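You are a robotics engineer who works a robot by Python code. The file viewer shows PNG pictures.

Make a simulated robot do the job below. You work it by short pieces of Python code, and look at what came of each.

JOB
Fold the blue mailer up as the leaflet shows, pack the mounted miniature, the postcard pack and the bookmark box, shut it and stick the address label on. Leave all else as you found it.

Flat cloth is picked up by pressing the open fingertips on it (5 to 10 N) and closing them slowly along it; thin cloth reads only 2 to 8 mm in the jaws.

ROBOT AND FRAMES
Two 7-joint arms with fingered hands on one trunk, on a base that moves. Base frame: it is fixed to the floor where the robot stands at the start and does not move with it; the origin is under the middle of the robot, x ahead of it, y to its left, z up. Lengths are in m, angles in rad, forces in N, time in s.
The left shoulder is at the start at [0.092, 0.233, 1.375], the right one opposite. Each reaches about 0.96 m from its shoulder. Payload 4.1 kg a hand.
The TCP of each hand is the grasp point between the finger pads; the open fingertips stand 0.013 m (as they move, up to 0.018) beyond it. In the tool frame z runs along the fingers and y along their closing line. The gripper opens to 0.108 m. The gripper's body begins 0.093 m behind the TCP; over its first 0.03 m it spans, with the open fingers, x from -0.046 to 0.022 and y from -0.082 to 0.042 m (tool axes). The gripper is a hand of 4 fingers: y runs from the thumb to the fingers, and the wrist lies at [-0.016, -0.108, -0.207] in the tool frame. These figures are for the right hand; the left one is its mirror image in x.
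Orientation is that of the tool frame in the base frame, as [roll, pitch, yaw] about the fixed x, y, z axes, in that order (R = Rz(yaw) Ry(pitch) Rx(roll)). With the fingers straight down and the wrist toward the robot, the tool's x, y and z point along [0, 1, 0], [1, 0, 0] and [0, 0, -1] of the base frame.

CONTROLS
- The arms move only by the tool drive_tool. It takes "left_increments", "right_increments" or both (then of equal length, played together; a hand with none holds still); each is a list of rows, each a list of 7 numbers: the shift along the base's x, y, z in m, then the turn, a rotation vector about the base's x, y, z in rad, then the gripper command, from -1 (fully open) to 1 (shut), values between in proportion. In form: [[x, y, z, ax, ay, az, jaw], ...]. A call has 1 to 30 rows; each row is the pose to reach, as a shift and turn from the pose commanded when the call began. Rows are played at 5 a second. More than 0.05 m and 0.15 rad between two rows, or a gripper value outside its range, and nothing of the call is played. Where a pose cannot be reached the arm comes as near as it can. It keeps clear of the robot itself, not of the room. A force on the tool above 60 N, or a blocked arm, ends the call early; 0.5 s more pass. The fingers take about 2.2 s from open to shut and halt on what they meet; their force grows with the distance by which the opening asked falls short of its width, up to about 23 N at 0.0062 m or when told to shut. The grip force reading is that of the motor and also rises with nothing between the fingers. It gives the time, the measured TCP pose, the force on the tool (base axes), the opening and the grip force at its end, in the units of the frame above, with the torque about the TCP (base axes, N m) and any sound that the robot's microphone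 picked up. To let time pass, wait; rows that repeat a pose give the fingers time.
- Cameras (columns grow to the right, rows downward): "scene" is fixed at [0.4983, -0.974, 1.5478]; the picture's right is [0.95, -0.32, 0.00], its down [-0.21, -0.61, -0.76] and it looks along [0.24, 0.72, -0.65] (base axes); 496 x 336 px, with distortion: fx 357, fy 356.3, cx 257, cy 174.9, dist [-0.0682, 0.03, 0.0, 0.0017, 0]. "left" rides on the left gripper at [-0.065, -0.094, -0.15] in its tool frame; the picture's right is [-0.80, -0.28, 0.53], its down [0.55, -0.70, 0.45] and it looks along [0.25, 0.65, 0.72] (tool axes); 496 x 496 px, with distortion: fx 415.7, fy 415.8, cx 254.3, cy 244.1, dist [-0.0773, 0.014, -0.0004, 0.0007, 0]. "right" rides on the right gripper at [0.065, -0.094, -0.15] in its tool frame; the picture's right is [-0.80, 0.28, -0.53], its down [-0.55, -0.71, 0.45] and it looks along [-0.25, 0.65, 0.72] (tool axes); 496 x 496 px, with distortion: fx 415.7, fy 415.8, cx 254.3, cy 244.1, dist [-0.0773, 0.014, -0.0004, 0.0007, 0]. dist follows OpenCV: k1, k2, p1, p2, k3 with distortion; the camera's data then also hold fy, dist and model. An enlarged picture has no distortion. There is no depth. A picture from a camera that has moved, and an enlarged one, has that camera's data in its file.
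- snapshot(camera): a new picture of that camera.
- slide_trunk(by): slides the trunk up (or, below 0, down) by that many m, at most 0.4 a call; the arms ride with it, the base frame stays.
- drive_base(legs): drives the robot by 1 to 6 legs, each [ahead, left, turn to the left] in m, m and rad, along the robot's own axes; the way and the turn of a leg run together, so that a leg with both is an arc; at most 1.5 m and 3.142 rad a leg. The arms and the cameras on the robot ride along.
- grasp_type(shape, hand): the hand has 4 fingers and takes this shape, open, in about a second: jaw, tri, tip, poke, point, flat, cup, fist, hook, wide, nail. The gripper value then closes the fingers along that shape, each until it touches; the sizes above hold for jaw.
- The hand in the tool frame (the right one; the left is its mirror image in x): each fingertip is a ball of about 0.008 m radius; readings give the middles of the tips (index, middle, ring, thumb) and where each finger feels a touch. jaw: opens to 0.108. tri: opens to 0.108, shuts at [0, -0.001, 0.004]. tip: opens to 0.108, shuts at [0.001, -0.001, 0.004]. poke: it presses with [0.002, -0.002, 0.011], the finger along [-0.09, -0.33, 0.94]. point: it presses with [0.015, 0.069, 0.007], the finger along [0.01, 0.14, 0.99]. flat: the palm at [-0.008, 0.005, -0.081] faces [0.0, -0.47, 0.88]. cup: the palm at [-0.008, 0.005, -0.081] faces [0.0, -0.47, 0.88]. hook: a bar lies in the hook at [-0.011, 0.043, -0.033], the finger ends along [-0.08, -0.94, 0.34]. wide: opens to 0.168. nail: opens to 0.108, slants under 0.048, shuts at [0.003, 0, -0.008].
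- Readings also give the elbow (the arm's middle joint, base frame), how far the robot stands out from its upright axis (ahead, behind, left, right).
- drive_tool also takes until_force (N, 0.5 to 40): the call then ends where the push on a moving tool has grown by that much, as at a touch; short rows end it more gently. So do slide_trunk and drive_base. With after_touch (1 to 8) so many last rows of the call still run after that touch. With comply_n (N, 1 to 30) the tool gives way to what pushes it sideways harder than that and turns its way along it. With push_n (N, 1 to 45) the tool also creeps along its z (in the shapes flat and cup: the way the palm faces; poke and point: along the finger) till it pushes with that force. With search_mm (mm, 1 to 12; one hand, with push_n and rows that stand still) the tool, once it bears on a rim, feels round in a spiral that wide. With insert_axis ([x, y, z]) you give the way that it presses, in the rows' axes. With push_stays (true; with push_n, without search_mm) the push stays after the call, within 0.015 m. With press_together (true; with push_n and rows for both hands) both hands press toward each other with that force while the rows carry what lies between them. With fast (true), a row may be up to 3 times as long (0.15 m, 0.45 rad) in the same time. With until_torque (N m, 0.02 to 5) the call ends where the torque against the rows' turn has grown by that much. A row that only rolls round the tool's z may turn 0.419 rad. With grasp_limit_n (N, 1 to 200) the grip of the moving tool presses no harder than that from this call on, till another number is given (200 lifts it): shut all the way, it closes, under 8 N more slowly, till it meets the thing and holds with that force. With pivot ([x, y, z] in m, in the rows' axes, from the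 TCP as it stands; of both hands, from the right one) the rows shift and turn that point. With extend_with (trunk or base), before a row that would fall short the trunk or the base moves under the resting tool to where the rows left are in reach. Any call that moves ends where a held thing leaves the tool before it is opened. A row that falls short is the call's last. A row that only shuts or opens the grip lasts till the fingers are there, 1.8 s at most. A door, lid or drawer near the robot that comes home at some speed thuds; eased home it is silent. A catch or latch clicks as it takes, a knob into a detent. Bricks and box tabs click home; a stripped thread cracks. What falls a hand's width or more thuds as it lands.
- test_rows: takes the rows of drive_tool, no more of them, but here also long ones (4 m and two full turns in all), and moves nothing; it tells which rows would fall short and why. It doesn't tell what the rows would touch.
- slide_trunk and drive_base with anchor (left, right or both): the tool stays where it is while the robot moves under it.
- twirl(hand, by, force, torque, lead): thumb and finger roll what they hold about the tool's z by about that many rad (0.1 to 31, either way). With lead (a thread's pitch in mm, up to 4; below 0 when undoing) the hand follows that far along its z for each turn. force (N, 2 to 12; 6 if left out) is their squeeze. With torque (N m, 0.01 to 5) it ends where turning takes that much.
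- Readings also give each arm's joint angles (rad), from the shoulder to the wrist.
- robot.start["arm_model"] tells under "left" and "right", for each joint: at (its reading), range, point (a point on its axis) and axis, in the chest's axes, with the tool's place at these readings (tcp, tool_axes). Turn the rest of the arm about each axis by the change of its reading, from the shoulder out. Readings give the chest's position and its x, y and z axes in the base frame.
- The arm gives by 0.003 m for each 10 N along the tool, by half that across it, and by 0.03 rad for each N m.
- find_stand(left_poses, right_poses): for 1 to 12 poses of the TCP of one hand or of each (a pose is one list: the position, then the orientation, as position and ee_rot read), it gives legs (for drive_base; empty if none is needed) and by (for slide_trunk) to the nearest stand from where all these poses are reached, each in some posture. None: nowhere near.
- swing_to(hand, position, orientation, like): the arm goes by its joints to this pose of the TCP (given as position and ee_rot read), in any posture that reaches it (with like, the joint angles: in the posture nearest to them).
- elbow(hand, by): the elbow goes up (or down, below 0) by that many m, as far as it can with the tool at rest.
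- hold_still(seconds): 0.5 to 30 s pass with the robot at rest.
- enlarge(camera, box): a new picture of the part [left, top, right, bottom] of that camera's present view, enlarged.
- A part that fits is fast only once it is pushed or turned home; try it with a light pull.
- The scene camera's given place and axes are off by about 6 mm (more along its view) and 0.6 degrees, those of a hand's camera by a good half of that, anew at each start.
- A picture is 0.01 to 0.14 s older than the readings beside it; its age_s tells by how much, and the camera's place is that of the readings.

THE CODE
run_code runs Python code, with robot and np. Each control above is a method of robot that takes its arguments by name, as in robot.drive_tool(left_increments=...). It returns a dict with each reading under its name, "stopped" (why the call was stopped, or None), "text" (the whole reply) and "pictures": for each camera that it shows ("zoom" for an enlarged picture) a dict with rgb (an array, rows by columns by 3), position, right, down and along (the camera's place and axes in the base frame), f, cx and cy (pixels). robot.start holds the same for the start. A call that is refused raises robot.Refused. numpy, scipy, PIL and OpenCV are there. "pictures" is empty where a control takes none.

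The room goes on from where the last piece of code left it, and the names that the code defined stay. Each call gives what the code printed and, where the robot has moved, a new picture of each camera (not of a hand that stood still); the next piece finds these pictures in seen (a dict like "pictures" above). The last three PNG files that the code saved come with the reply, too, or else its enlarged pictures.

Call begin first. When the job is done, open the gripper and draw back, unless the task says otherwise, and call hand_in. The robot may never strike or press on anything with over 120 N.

Request:
begin()

```text
The code runs in /workdir/runs/start0.
t: 0.0
left_position: [0.5905, -0.0287, 1.0675]
left_ee_rot: [-3.139, -0.001, 1.572]
left_force: [0.3, -0.5, 0.6]
left_torque: [-0.01, -0.07, -0.02]
left_finger_gap: 0.1077
left_finger_force: 0.0
left_shape: jaw
left_fingertips: [[-0.009, 0.0615, 0.0041], [0.0086, 0.0613, 0.0043], [0.028, 0.0615, -0.0006], [0.0068, -0.061, 0.0015]]
left_joint angles: [1.599, 0.567, -1.557, 1.749, -2.189, 1.292, -1.468]
left_elbow: [0.4698, 0.2977, 1.4068]
right_position: [0.4417, -0.5481, 1.0185]
right_ee_rot: [-3.139, 0.0, 1.571]
right_force: [-0.2, -0.6, -0.1]
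right_torque: [0.0, 0.0, 0.03]
right_finger_gap: 0.1078
right_finger_force: 0.1
right_shape: jaw
right_fingertips: [[0.0098, 0.0615, 0.0044], [-0.0095, 0.0617, 0.0028], [-0.0279, 0.0617, -0.0001], [-0.0068, -0.0612, 0.0023]]
right_joint angles: [-0.4, 1.913, -0.499, 2.019, -0.033, -0.192, 1.824]
right_elbow: [0.0872, -0.6091, 1.4601]
trunk travel left (down, up): [-0.86, 0.08]
robot x, y, heading: [-0.0045, 0.0003, -0.0]
stands out: [0.672, 0.289, 0.359, 0.679]
chest position: [0.0041, -0.0035, 1.3536]
chest axes: [[1.0, 0.0, -0.0034], [0.0, 1.0, 0.0021], [0.0034, -0.0021, 1.0]]
at 0 s; pictures: scene, right, left
```

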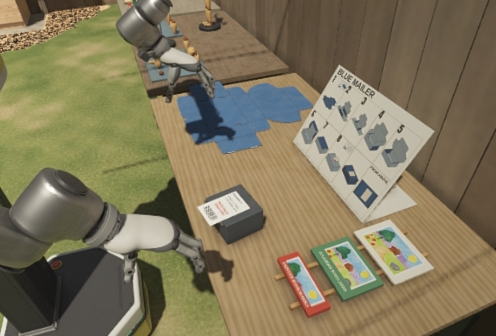

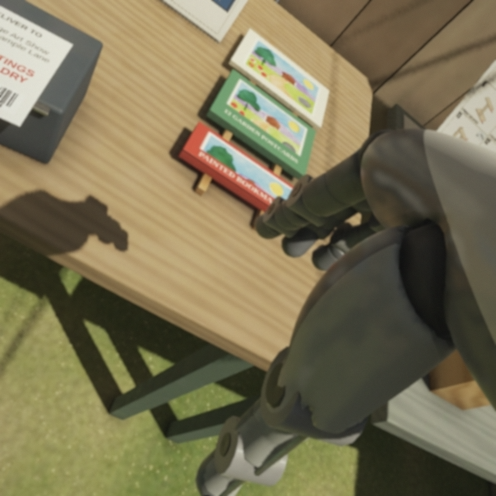

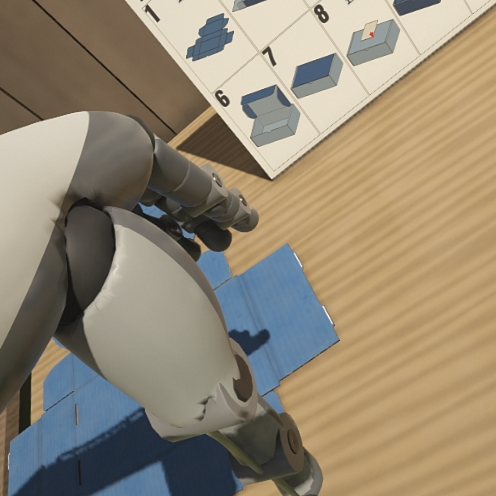

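```python
import numpy as np
from PIL import Image
print(robot.start.keys())
print(robot.start['arm_model'])
for k,p in robot.start['pictures'].items():
    print(k,{a:b for a,b in p.items() if a!='rgb'})
r=robot.enlarge(camera='scene',box=[285,55,445,230])
z=r['pictures']['zoom']; print(z['rgb'].shape, {a:b for a,b in z.items() if a!='rgb'})
Image.fromarray(z['rgb']).save('a.png')
r=robot.enlarge(camera='scene',box=[165,60,325,170])
Image.fromarray(r['pictures']['zoom']['rgb']).save('b.png')
r=robot.enlarge(camera='scene',box=[185,170,445,330])
Image.fromarray(r['pictures']['zoom']['rgb']).save('c.png')
```

```text
dict_keys(['stopped', 'text', 't', 'left_position', 'left_ee_rot', 'left_force', 'left_torque', 'left_finger_gap', 'left_finger_force', 'left_shape', 'left_fingertips', 'left_joint angles', 'left_elbow', 'right_position', 'right_ee_rot', 'right_force', 'right_torque', 'right_finger_gap', 'right_finger_force', 'right_shape', 'right_fingertips', 'right_joint angles', 'right_elbow', 'trunk travel left (down, up)', 'robot x, y, heading', 'stands out', 'chest position', 'chest axes', 'pictures', 'arm_model'])
{'left': {'at': [1.5989, 0.56723, -1.55701, 1.74934, -2.18882, 1.29119, -1.46695], 'range': [[-1.15192, 2.96706], [-0.40143, 2.56563], [-2.56563, 2.56563], [0.03491, 2.51327], [-2.86234, 2.86234], [-2.00713, 2.00713], [-3.00197, 3.00197]], 'point': [[0.0654, 0.1686, 0.0002], [0.0871, 0.2356, 0.0215], [0.1978, 0.2637, 0.0337], [0.4645, 0.2999, 0.054], [0.5053, 0.2012, 0.0266], [0.4737, -0.007, -0.0748], [0.5071, -0.0071, -0.1185]], 'axis': [[0.001, -0.956, -0.2935], [-0.0313, -0.2934, 0.9555], [-0.9638, -0.2445, -0.1067], [0.035, 0.2806, -0.9592], [-0.0891, 0.9568, 0.2767], [0.791, -0.1009, 0.6035], [-0.6064, 0.002, 0.7952]], 'slides': [False, False, False, False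, False, False, False], 'tcp': [0.5831, -0.0237, -0.2811], 'tool_axes': [[-0.001, 1.0, -0.0033], [1.0, 0.001, 0.0057], [0.0057, -0.0033, -1.0]]}, 'right': {'at': [-0.39951, 1.91236, -0.49864, 2.01865, -0.03334, -0.19146, 1.82369], 'range': [[-1.15192, 2.96706], [-0.40143, 2.56563], [-2.56563, 2.56563], [0.03491, 2.51327], [-2.86234, 2.86234], [-2.00713, 2.00713], [-3.00197, 3.00197]], 'point': [[0.0654, -0.1628, 0.0009], [0.057, -0.2358, 0.0026], [0.0587, -0.3441, 0.041], [0.0825, -0.6046, 0.1072], [0.1503, -0.6157, 0.021], [0.3257, -0.5586, -0.1226], [0.359, -0.5587, -0.1664]], 'axis': [[-0.001, -0.9547, 0.2976], [-0.9225, 0.1158, 0.3683], [0.0151, -0.9425, 0.334], [0.7799, 0.2201, 0.5859], [0.5574, 0.1813, -0.8102], [0.77, 0.252, 0.5862], [0.6063, -0.0029, -0.7952]], 'slides': [False, False, False, False, False, False, False], 'tcp': [0.4351, -0.5431, -0.329], 'tool_axes': [[0.0003, 1.0, -0.0034], [1.0, -0.0003, 0.0057], [0.0057, -0.0034, -1.0]]}}
scene {'position': array([ 0.4983, -0.974 ,  1.5478]), 'right': array([ 0.9472, -0.3206,  0.    ]), 'down': array([-0.2075, -0.6131, -0.7623]), 'along': array([ 0.2444,  0.7221, -0.6472]), 'f': 357.0, 'cx': 257.0, 'cy': 174.9, 'fy': 356.3, 'dist': array([-0.0682,  0.03  ,  0.    ,  0.0017,  0.    ]), 'model': 'radial', 'age_s': 0.086}
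right {'position': array([ 0.3489, -0.4814,  1.1698]), 'right': array([ 0.2838, -0.7983,  0.5312]), 'down': array([-0.7066, -0.5486, -0.447 ]), 'along': array([ 0.6482, -0.2484, -0.7197]), 'f': 415.7, 'cx': 254.3, 'cy': 244.1, 'fy': 415.8, 'dist': array([-0.0773,  0.014 , -0.0004,  0.0007,  0.    ]), 'model': 'radial', 'age_s': 0.02}
left {'position': array([ 0.4958, -0.094 ,  1.2186]), 'right': array([-0.2829, -0.7975, -0.5328]), 'down': array([-0.7077,  0.5485, -0.4454]), 'along': array([ 0.6475,  0.251 , -0.7195]), 'f': 415.7, 'cx': 254.3, 'cy': 244.1, 'fy': 415.8, 'dist': array([-0.0773,  0.014 , -0.0004,  0.0007,  0.    ]), 'model': 'radial', 'age_s': 0.038}
(331, 496, 3) {'position': array([ 0.4983, -0.974 ,  1.5478]), 'right': array([ 0.9472, -0.3206,  0.    ]), 'down': array([-0.2075, -0.6131, -0.7623]), 'along': array([ 0.2444,  0.7221, -0.6472]), 'f': 660.5, 'cx': 44.6, 'cy': 226.8, 'age_s': 0.086}
at 0 s; pictures: a.png, b.png, c.png
```

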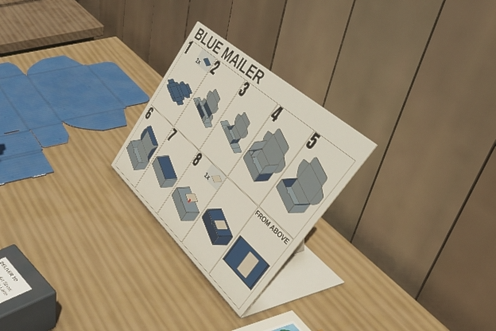

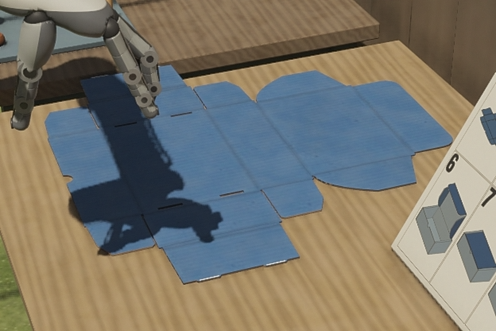

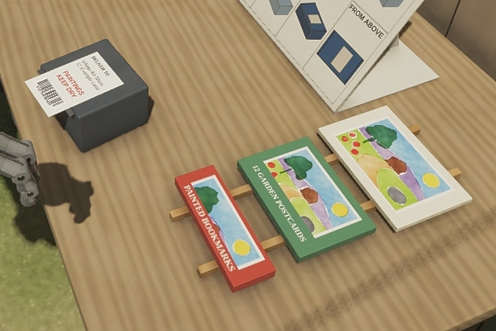

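```python
def zoom(cam,box,name=None,scale=1):
    r=robot.enlarge(camera=cam,box=box)
    z=r['pictures']['zoom']
    if name:
        im=Image.fromarray(z['rgb'])
        if scale!=1: im=im.resize((int(im.width*scale),int(im.height*scale)),Image.LANCZOS)
        im.save(name)
    return z
zoom('scene',[315,75,395,135],'a.png',2)
zoom('scene',[350,110,430,175],'b.png',2)
zoom('left',[130,0,450,180],'c.png',2)
```

```text
at 0 s; pictures: a.png, b.png, c.png
```

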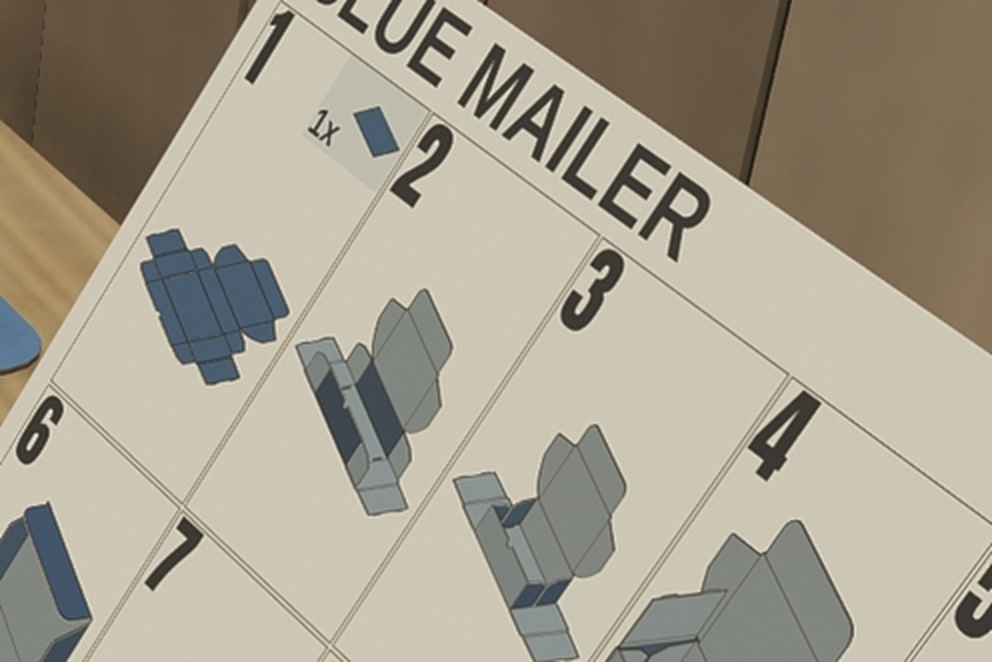

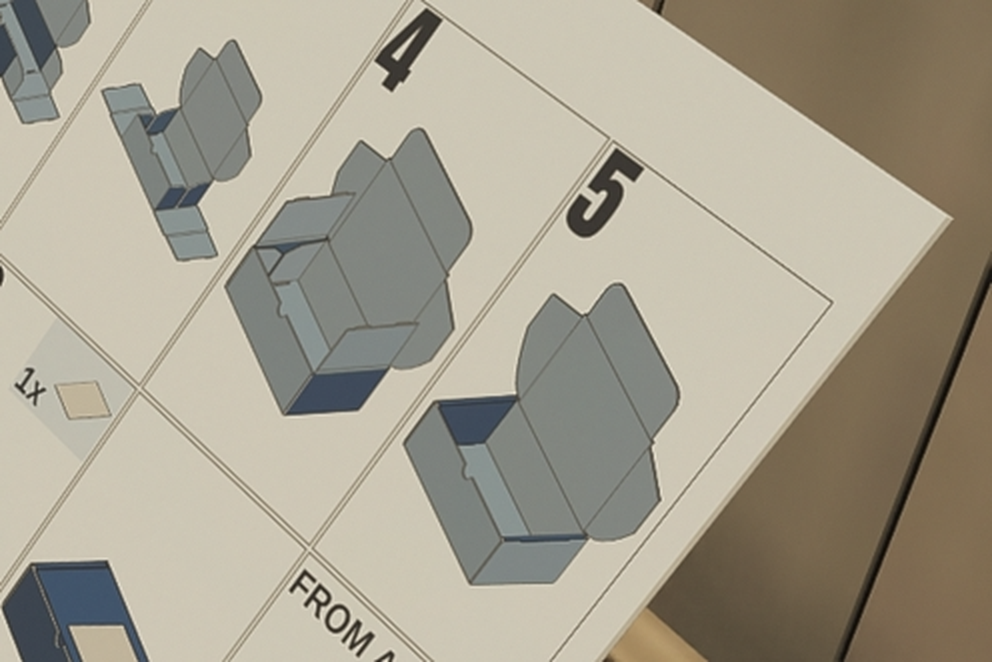

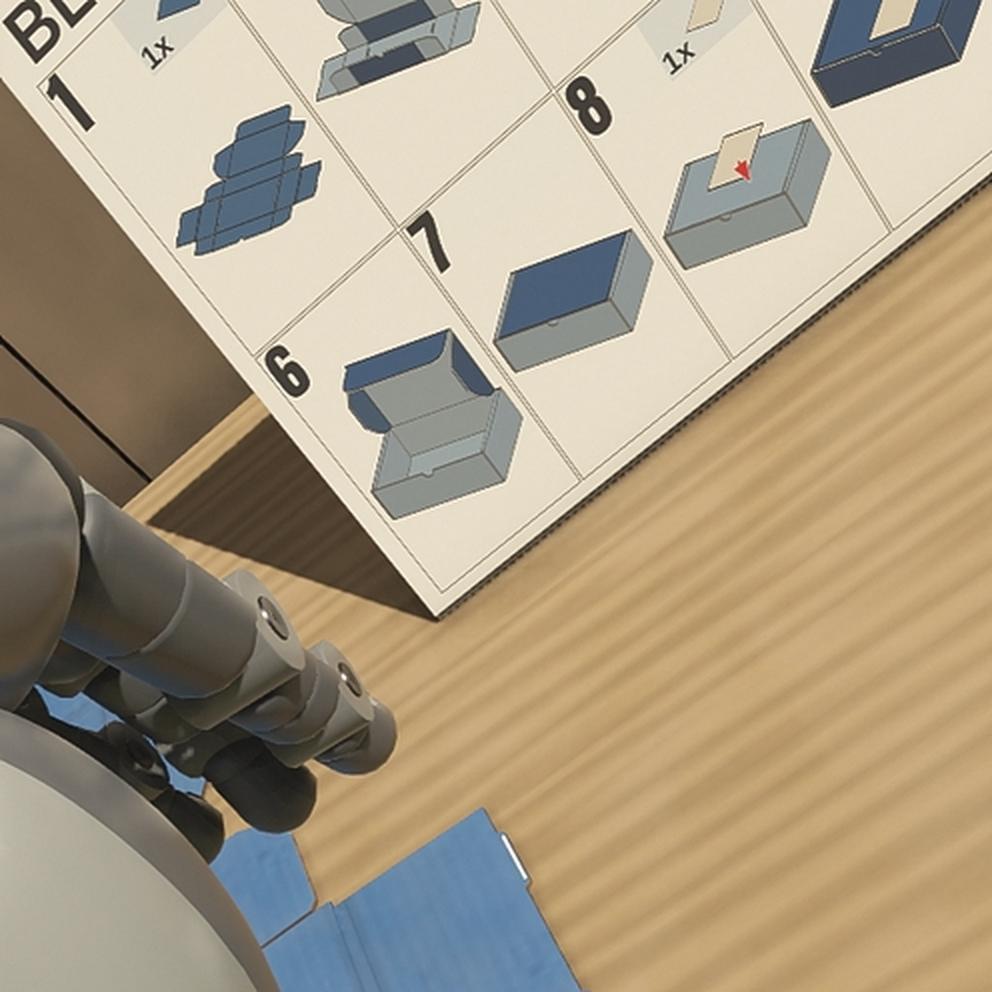

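```python
src = r'''
import numpy as np, cv2
from PIL import Image, ImageDraw
from scipy.spatial.transform import Rotation as Rot
np.set_printoptions(precision=4,suppress=True,linewidth=160)
def Kd(p):
    K=np.array([[p['f'],0,p['cx']],[0,p.get('fy',p['f']),p['cy']],[0,0,1.]])
    d=np.array(p['dist'],float) if 'dist' in p and p['dist'] is not None else np.zeros(5)
    return K,d
def Rc(p):
    R=np.array([p['right'],p['down'],p['along']],float).T
    u,s,vt=np.linalg.svd(R); return u@vt
def ray(p,u,v):
    K,d=Kd(p)
    x=cv2.undistortPoints(np.array([[[u,v]]],float),K,d)[0,0]
    r=Rc(p)@np.array([x[0],x[1],1.]); return np.array(p['position'],float),r/np.linalg.norm(r)
def hit(p,u,v,z,ax=2):
    o,r=ray(p,u,v); return o+r*(z-o[ax])/r[ax]
def proj(p,P):
    P=np.asarray(P,float); sh=P.shape[:-1]
    Q=(P.reshape(-1,3)-np.array(p['position']))@Rc(p)
    K,d=Kd(p); x=Q[:,0]/Q[:,2]; y=Q[:,1]/Q[:,2]; r2=x*x+y*y
    rad=1+d[0]*r2+d[1]*r2**2+d[4]*r2**3
    xd=x*rad+2*d[2]*x*y+d[3]*(r2+2*x*x); yd=y*rad+d[2]*(r2+2*y*y)+2*d[3]*x*y
    uv=np.stack([K[0,0]*xd+K[0,2],K[1,1]*yd+K[1,2]],-1)
    uv[(Q[:,2]<=0.01)|(r2>2.5)]=-1e4
    return uv.reshape(sh+(2,))
def tri(*obs):
    A=np.zeros((3,3));b=np.zeros(3);rs=[]
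    for p,u,v in obs:
        o,r=ray(p,u,v);M=np.eye(3)-np.outer(r,r);A+=M;b+=M@o;rs.append((o,M))
    X=np.linalg.solve(A,b)
    return X,[round(float(np.linalg.norm(M@(X-o))),4) for o,M in rs]
def rect(p,x0,x1,y0,y1,z,res=0.0005,name=None,grid=0.05):
    # picture: up = +x, left = +y
    xs=np.arange(x1,x0,-res); ys=np.arange(y1,y0,-res)
    X,Y=np.meshgrid(xs,ys,indexing='ij')
    uv=proj(p,np.stack([X,Y,np.full_like(X,z)],-1)).astype(np.float32)
    im=cv2.remap(np.ascontiguousarray(p['rgb']),uv[...,0],uv[...,1],cv2.INTER_CUBIC)
    if name:
        I=Image.fromarray(im); D=ImageDraw.Draw(I)
        if grid:
            for gx in np.arange(np.ceil(x0/grid)*grid,x1,grid):
                r=(x1-gx)/res; D.text((2,r-5),'%.2f'%gx,fill=(255,255,0))
                for gy in np.arange(np.ceil(y0/grid)*grid,y1,grid):
                    c=(y1-gy)/res; D.line([c-3,r,c+3,r],fill=(255,0,0)); D.line([c,r-3,c,r+3],fill=(255,0,0))
            for gy in np.arange(np.ceil(y0/grid)*grid,y1,grid):
                D.text(((y1-gy)/res-12,2),'%.2f'%gy,fill=(255,255,0))
        I.save(name)
    return im
def save(p,name,scale=1):
    im=Image.fromarray(p['rgb'])
    if scale!=1: im=im.resize((int(im.width*scale),int(im.height*scale)),Image.LANCZOS)
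    im.save(name)
def RPY(e): return Rot.from_euler('xyz',e).as_matrix()
def toRPY(R): return Rot.from_matrix(R).as_euler('xyz')
def Rv(v): return Rot.from_rotvec(np.asarray(v,float)).as_matrix()
def Rx(d): return Rv([np.radians(d),0,0])
def Ry(d): return Rv([0,np.radians(d),0])
def Rz(d): return Rv([0,0,np.radians(d)])
R0=np.array([[0,1,0],[1,0,0],[0,0,-1.]]).T
'''
open('/workdir/h1.py','w').write(src); exec(src)
S=robot.start['pictures']
print(tri((S['left'],289,243),(S['scene'],261.5,146.5)))
print(tri((S['left'],339,341),(S['scene'],224,154)))
print(tri((S['left'],272,179),(S['scene'],292,143)))
print(tri((S['right'],222,41),(S['scene'],361,224)))
print(tri((S['right'],47,163),(S['scene'],227,244)))
```

```text
(array([0.8465, 0.0086, 0.7945]), [0.0023, 0.0023])
(array([0.7001, 0.0073, 0.7919]), [0.01, 0.01])
(array([ 0.9573, -0.0131,  0.8022]), [0.0005, 0.0005])
(array([ 0.9898, -0.4296,  0.808 ]), [0.0093, 0.0093])
(array([ 0.6184, -0.3702,  0.7889]), [0.0028, 0.0028])
at 0 s; pictures: none, as the robot has not moved
```

```python
z=zoom('scene',[165,60,325,170])
rect(z,0.45,1.2,-0.1,0.5,0.80,0.0007,'a.png')
rect(S['scene'],0.35,1.3,-0.8,0.6,0.80,0.0014,'b.png',grid=0.1);
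```

```text
at 0 s; pictures: a.png, b.png
```

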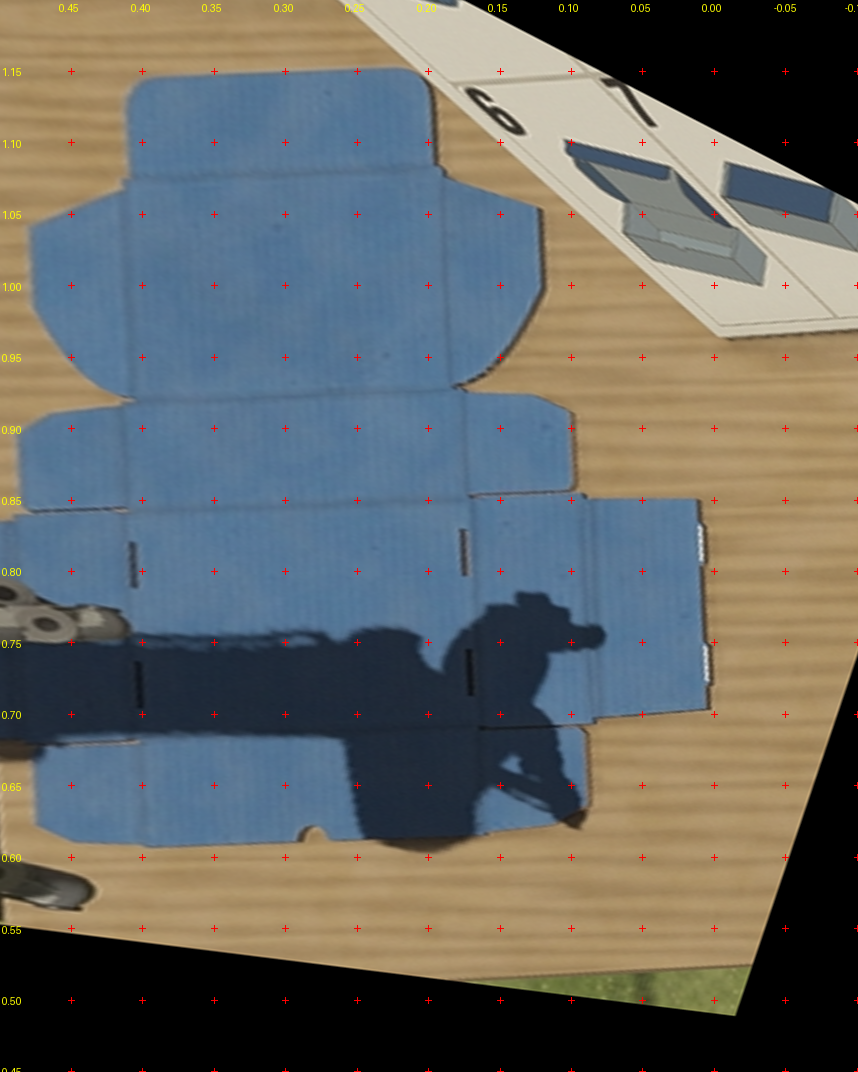

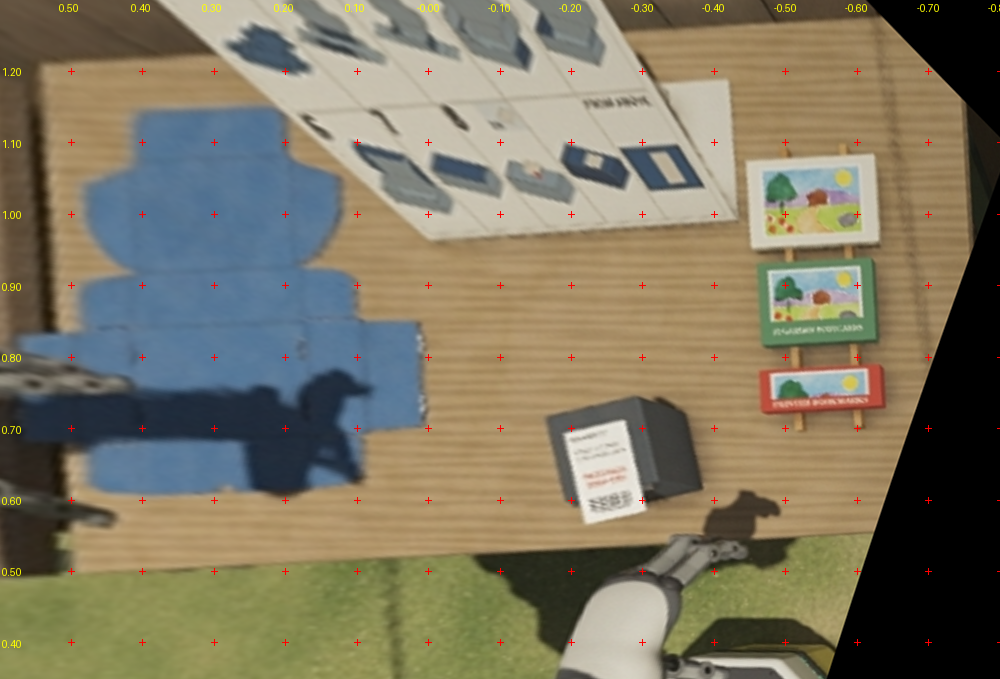

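```python
src2 = r'''
ST={'last':dict(robot.start),'grip':{'left':-1.0,'right':-1.0}} if 'ST' not in globals() else ST
def upd(r):
    if 'left_position' in r or 'right_position' in r:
        ST['last'].update({k:v for k,v in r.items() if k!='pictures'})
    return r
def pose(h):
    L=ST['last']; return np.array(L[h+'_position'],float),RPY(L[h+'_ee_rot'])
def tips(h):
    p,R=pose(h); return p+np.array(ST['last'][h+'_fingertips'])@R.T
def brief(r,hs=('left','right')):
    s='t=%.1f stop=%s'%(r.get('t',-1),r.get('stopped'))
    for h in hs:
        if h+'_position' in r:
            s+='\n  %s p=%s e=%s F=%s gap=%.4f gf=%.1f'%(h[0],np.array(r[h+'_position']),np.round(np.degrees(r[h+'_ee_rot']),1),np.array(r[h+'_force']),r[h+'_finger_gap'],r[h+'_finger_force'])
    known=('position','ee_rot','force','torque','finger_gap','finger_force','shape','fingertips','joint angles','elbow')
    for l in r['text'].split('\n'):
        k=l.split(':')[0]
        if k in ('t','trunk travel left (down, up)','robot x, y, heading','stands out','chest position','chest axes'): continue
        if any(k in ('left_'+x,'right_'+x) for x in known): continue
        if l.strip(): s+='\n  | '+l
    print(s)
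def interp(p0,R0_,p1,R1,ds=0.03,da=0.11,n=None):
    rv=Rot.from_matrix(R1@R0_.T).as_rotvec()
    if n is None: n=max(1,int(np.ceil(max(np.linalg.norm(p1-p0)/ds,np.linalg.norm(rv)/da))))
    return [(p0+(p1-p0)*k/n,Rv(rv*k/n)@R0_) for k in range(1,n+1)]
def mkrows(base,ps,gs):
    p0,R_=base
    return [[float(a) for a in list(p-p0)+list(Rot.from_matrix(R@R_.T).as_rotvec())+[g]] for (p,R),g in zip(ps,gs)]
def play(paths,grips=None,quiet=False,**kw):
    # paths: {hand:[(p,R),...]} absolute poses, equal length
    n=max(len(v) for v in paths.values())
    paths={h:list(v)+[v[-1]]*(n-len(v)) for h,v in paths.items()}
    G={}
    for h in paths:
        g=(grips or {}).get(h,None)
        if g is None: g=ST['grip'][h]
        G[h]=list(g)+[g[-1]]*(n-len(g)) if hasattr(g,'__len__') else [g]*n
    base={h:pose(h) for h in paths}
    for i in range(0,n,30):
        a={h+'_increments':mkrows(base[h],paths[h][i:i+30],G[h][i:i+30]) for h in paths}
        r=upd(robot.drive_tool(**a,**kw))
        for h in paths:
            base[h]=paths[h][min(i+29,n-1)]; ST['grip'][h]=G[h][min(i+29,n-1)]
        if r['stopped']: break
    if not quiet: brief(r,tuple(paths))
    return r
def way(h,wps,ds=0.03,da=0.11):
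    p,R=pose(h); out=[]
    for w in wps:
        p1=p if w[0] is None else np.array(w[0],float); R1=R if w[1] is None else w[1]
        out+=interp(p,R,p1,R1,ds,da); p,R=p1,R1
    return out
def go(h,p=None,R=None,g=None,ds=0.03,da=0.11,**kw):
    return play({h:way(h,[(p,R)],ds,da)},{h:g},**kw)
def gow(h,wps,g=None,ds=0.03,da=0.11,**kw):
    return play({h:way(h,wps,ds,da)},{h:g},**kw)
def rel(h,d,g=None,ds=0.03,**kw):
    return go(h,pose(h)[0]+np.array(d,float),None,g,ds,**kw)
def grip(h,g,n=1,**kw):
    r=upd(robot.drive_tool(**{h+'_increments':[[0,0,0,0,0,0,g]]*n},**kw)); ST['grip'][h]=g; brief(r,(h,)); return r
def shape(h,s):
    r=upd(robot.grasp_type(shape=s,hand=h)); ST['grip'][h]=-1.0; print(h,s,np.array(r[h+'_fingertips']).tolist(),r['stopped']); return r
def test(h,wps):
    base=pose(h); ps=[(np.array(p,float),R) for p,R in wps]
    r=robot.test_rows(**{h+'_increments':mkrows(base,ps,[ST['grip'][h]]*len(ps))}); print(r['text']); return r
def snap(c): return robot.snapshot(camera=c)['pictures'][c]
CAM={'left':(np.array([-0.065,-0.094,-0.15]),np.array([[-0.80,-0.28,0.53],[0.55,-0.70,0.45],[0.25,0.65,0.72]]).T),
     'right':(np.array([0.065,-0.094,-0.15]),np.array([[-0.80,0.28,-0.53],[-0.55,-0.71,0.45],[-0.25,0.65,0.72]]).T)}
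def lookpose(h,target,R,dist,uv=None):
    # TCP position so that target shows at pixel uv at that distance, with tool orientation R
    c,Rcam=CAM[h]
    if uv is None: uv=(370,150) if h=='left' else (140,150)
    d=np.array([(uv[0]-254.3)/415.7,(uv[1]-244.1)/415.7,1]); d/=np.linalg.norm(d)
    return np.array(target)-R@(Rcam@d)*dist-R@c
'''
open('/workdir/h2.py','w').write(src2); exec(src2)
for yaw,pit in [(0,0),(0,-10),(10,-10)]:
    R=Rz(yaw)@Ry(pit)@R0
    p=lookpose('left',[1.03,-0.2,0.95],R,0.55)
    print(p); test('left',[(p,R)])
```

```text
[ 0.7458 -0.0847  1.1964]
every row is in reach
left fingertips at the last pose, as now bent (base frame): [[0.805, -0.092, 1.194], [0.805, -0.073, 1.194], [0.806, -0.055, 1.198], [0.683, -0.076, 1.196]]
[ 0.7073 -0.0847  1.1433]
every row is in reach
left fingertips at the last pose, as now bent (base frame): [[0.767, -0.092, 1.151], [0.767, -0.073, 1.151], [0.767, -0.055, 1.155], [0.646, -0.076, 1.132]]
[ 0.6922 -0.1425  1.1433]
every row is in reach
left fingertips at the last pose, as now bent (base frame): [[0.752, -0.139, 1.151], [0.749, -0.121, 1.151], [0.746, -0.103, 1.155], [0.631, -0.144, 1.132]]
at 0 s; pictures: scene
```

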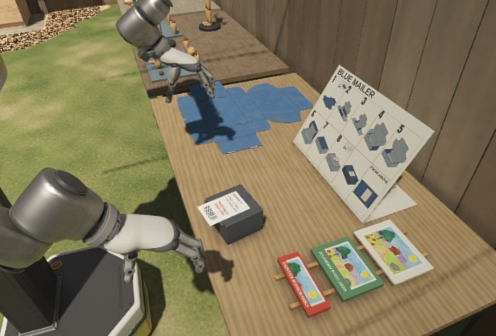

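```python
R=Rz(0)@Ry(-10)@R0
r=go('left',[0.68,-0.085,1.14],R)
p=r['pictures']['left']
save(p,'a.png',2)
```

```text
t=1.6 stop=None
  l p=[ 0.6809 -0.0851  1.1404] e=[170.   -0.1  90. ] F=[-0.6 -0.3 -0.1] gap=0.1077 gf=0.1
  | left joints allow a turn about the tool's z of: [0.873, -1.92]
Traceback (most recent call last):
  File "code6", line 4, in <module>
    p=r['pictures']['left']
      ~~~~~~~~~~~~~^^^^^^^^
KeyError: 'left'
at 2 s; pictures: scene, left
```

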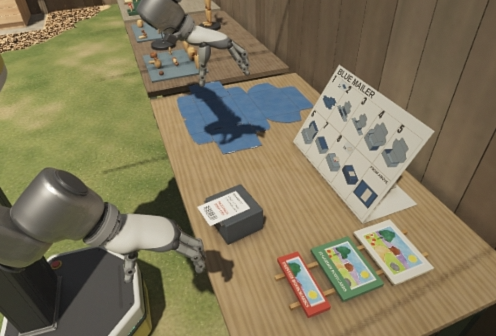

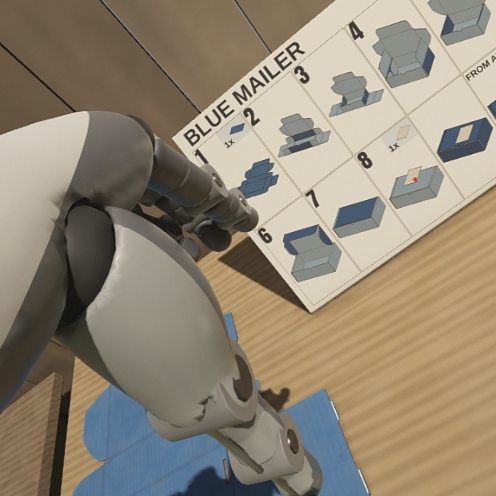

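```python
def zrot(cam,box,name,ang,scale=2):
    z=zoom(cam,box)
    im=Image.fromarray(z['rgb']); im=im.resize((im.width*scale,im.height*scale),Image.LANCZOS).rotate(ang,Image.BICUBIC); im.save(name); return z
zrot('left',[265,50,395,180],'a.png',-35)
zrot('left',[360,-0,496,136],'b.png',-35)
zrot('left',[265,160,395,290],'c.png',-35);
```

```text
at 2 s; pictures: a.png, b.png, c.png
```

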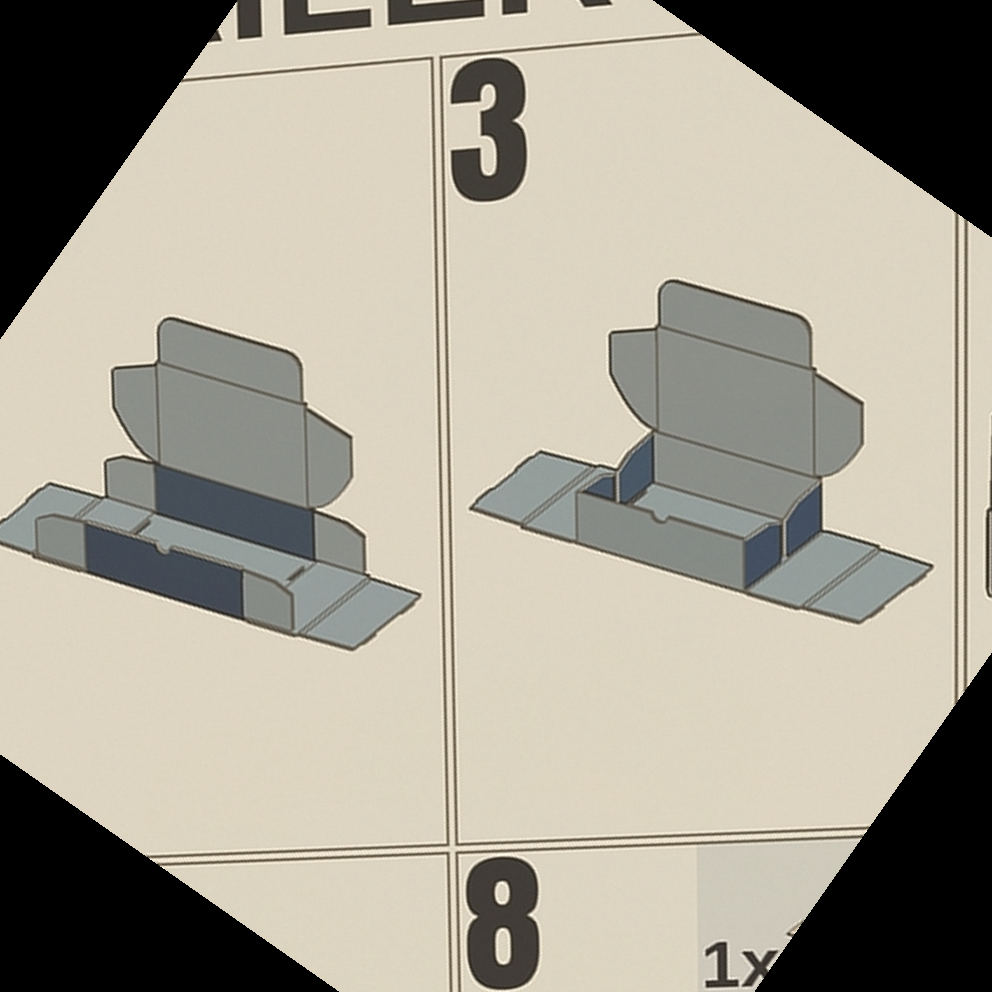

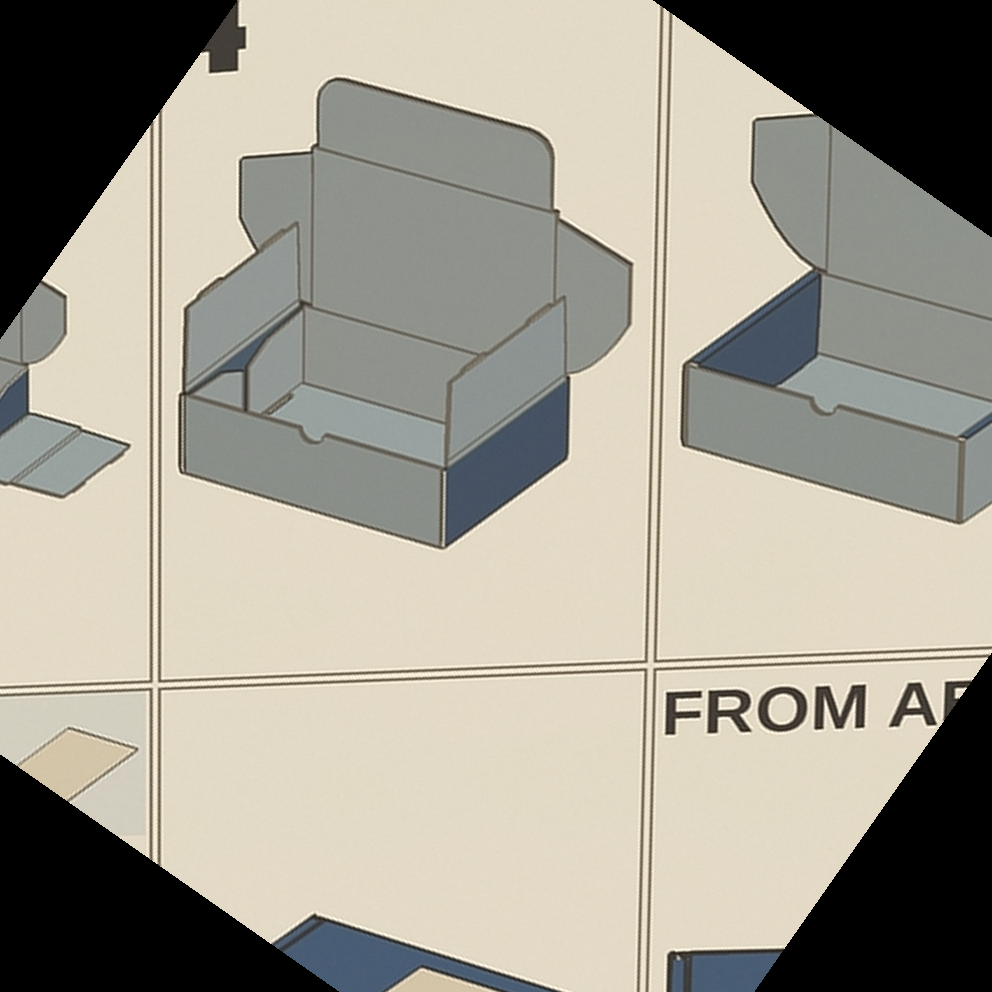

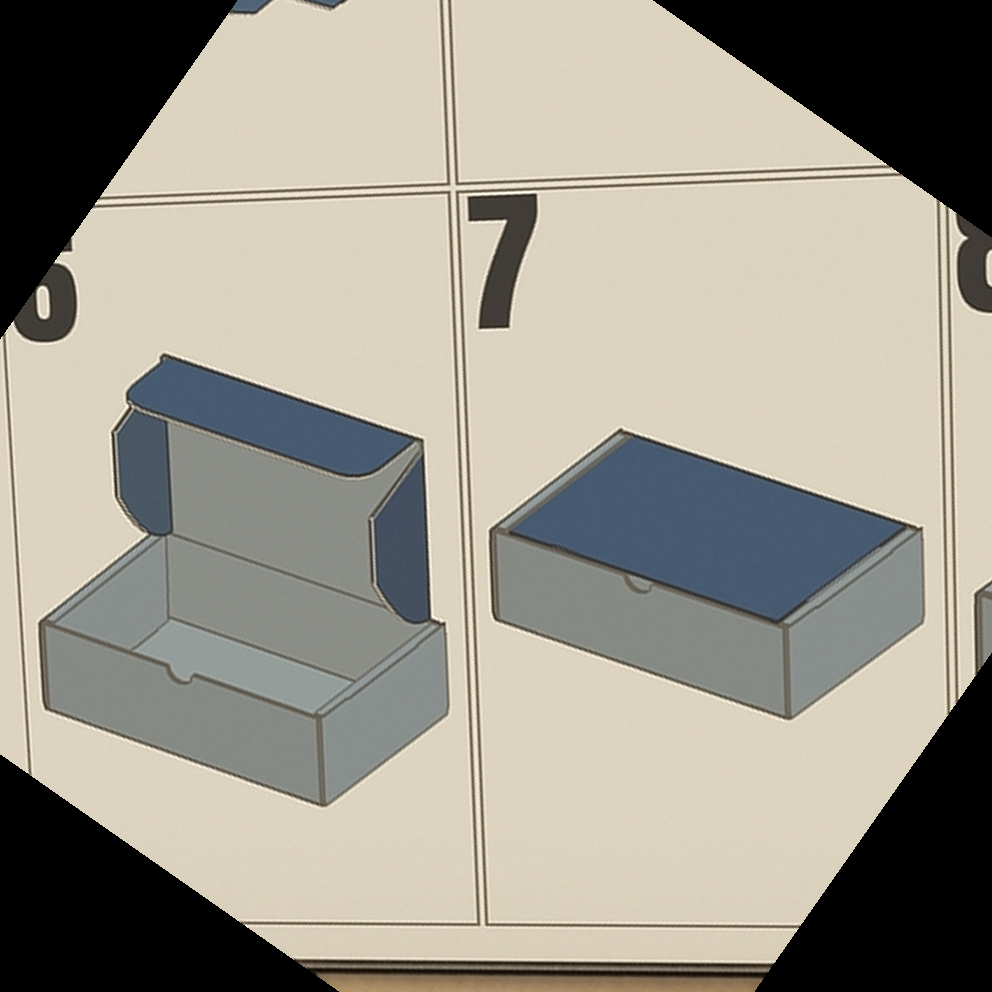

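```python
r=go('left',[0.68,-0.20,1.14],Rz(-8)@Ry(-10)@R0)
p=snap('left')
print(proj(p,[[1.0,-0.37,0.87],[1.0,-0.25,0.87]]))
zrot('left',[300,80,496,276],'a.png',-35)
```

```text
t=3.9 stop=None
  l p=[ 0.6785 -0.1984  1.1398] e=[170.1   0.2  81.6] F=[ 0.1  0.5 -0.1] gap=0.1077 gf=0.1
  | left joints allow a turn about the tool's z of: [0.873, -1.222]
[[390.102  180.2084]
 [323.2518 234.2959]]
at 4 s; pictures: scene, left, a.png
```

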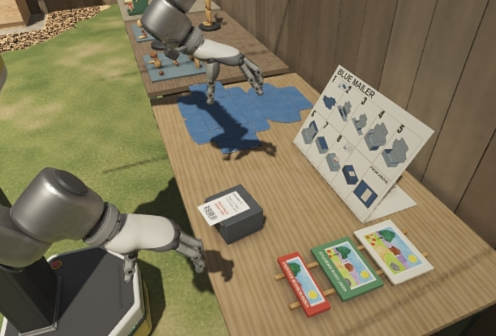

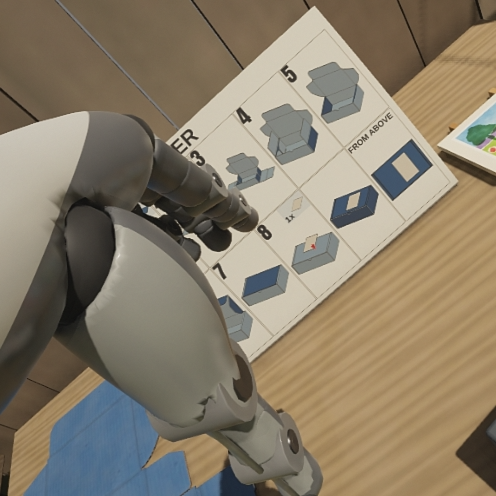

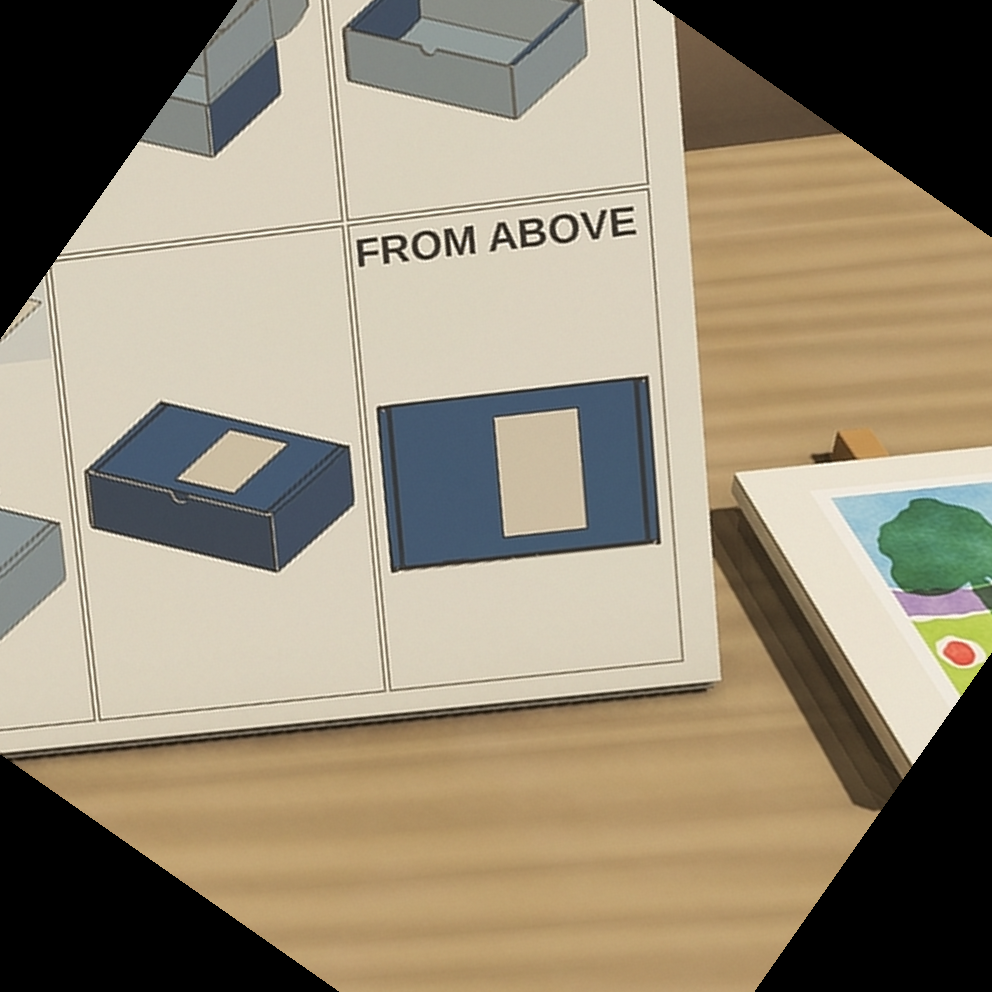

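```python
z=zoom('left',[362,128,442,208],'a.png',2)
r=go('left',[0.66,0.30,1.14],Rz(0)@Ry(15)@R0)
```

```text
t=7.8 stop=None
  l p=[0.6583 0.3021 1.1429] e=[-165.4   -0.2   90.4] F=[-0.6  0.5 -0.5] gap=0.1077 gf=0.0
  | left joints allow a turn about the tool's z of: [0.349, -2.443]
at 8 s; pictures: scene, left, a.png
```

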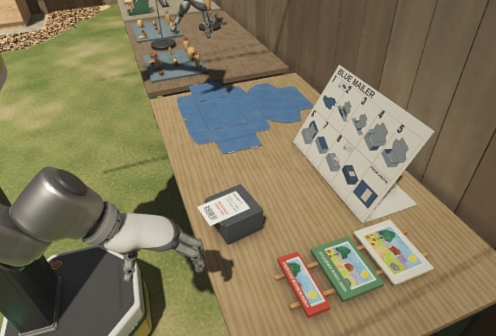

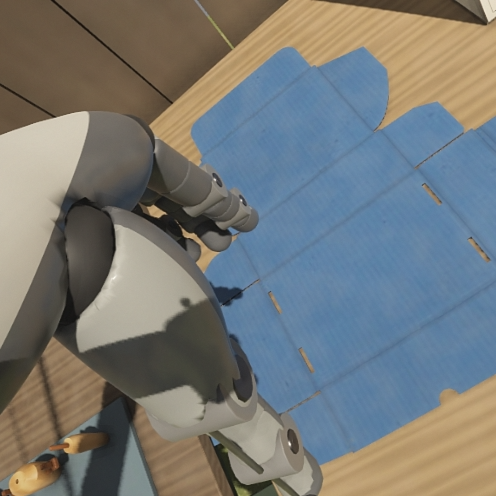

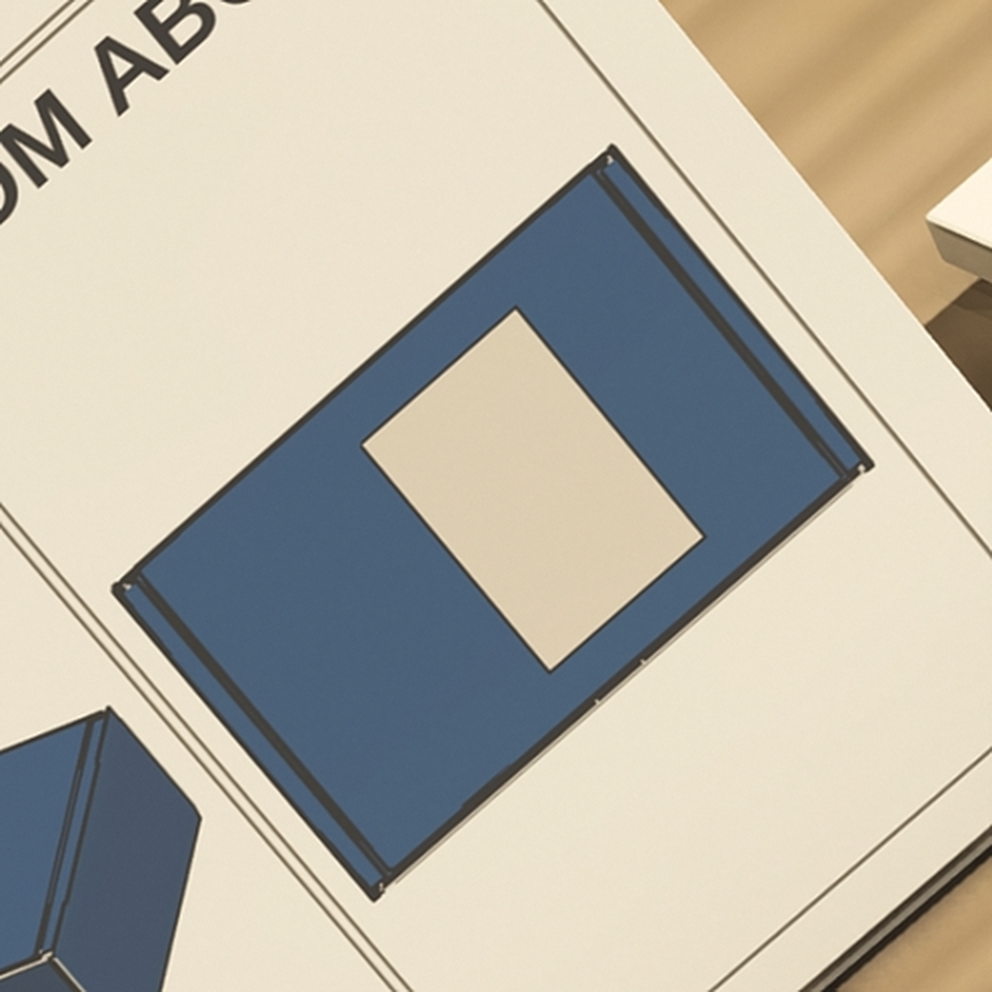

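```python
Hm=cv2.getPerspectiveTransform(np.float32([[114,588],[612,147],[873,464],[376,898]]),np.float32([[0,1],[1,1],[1,0],[0,0]]))
print(cv2.perspectiveTransform(np.float32([[[361,444],[516,308],[705,537],[550,673]]]),Hm))
P1=snap('left')
rect(P1,0.55,1.2,-0.05,0.6,0.80,0.0007,'a.png')
r=go('left',[0.66,0.16,1.14],Rz(0)@Ry(15)@R0)
P2=snap('left')
rect(P2,0.55,1.2,-0.05,0.6,0.80,0.0007,'b.png');
```

```text
[[[0.4267 0.8637]
  [0.7365 0.8619]
  [0.7355 0.1366]
  [0.4239 0.1359]]]
t=9.7 stop=None
  l p=[0.66   0.158  1.1402] e=[-164.9    0.    90. ] F=[0. 0. 0.] gap=0.1077 gf=0.1
  | left joints allow a turn about the tool's z of: [0.524, -2.269]
at 10 s; pictures: scene, left, a.png, b.png
```

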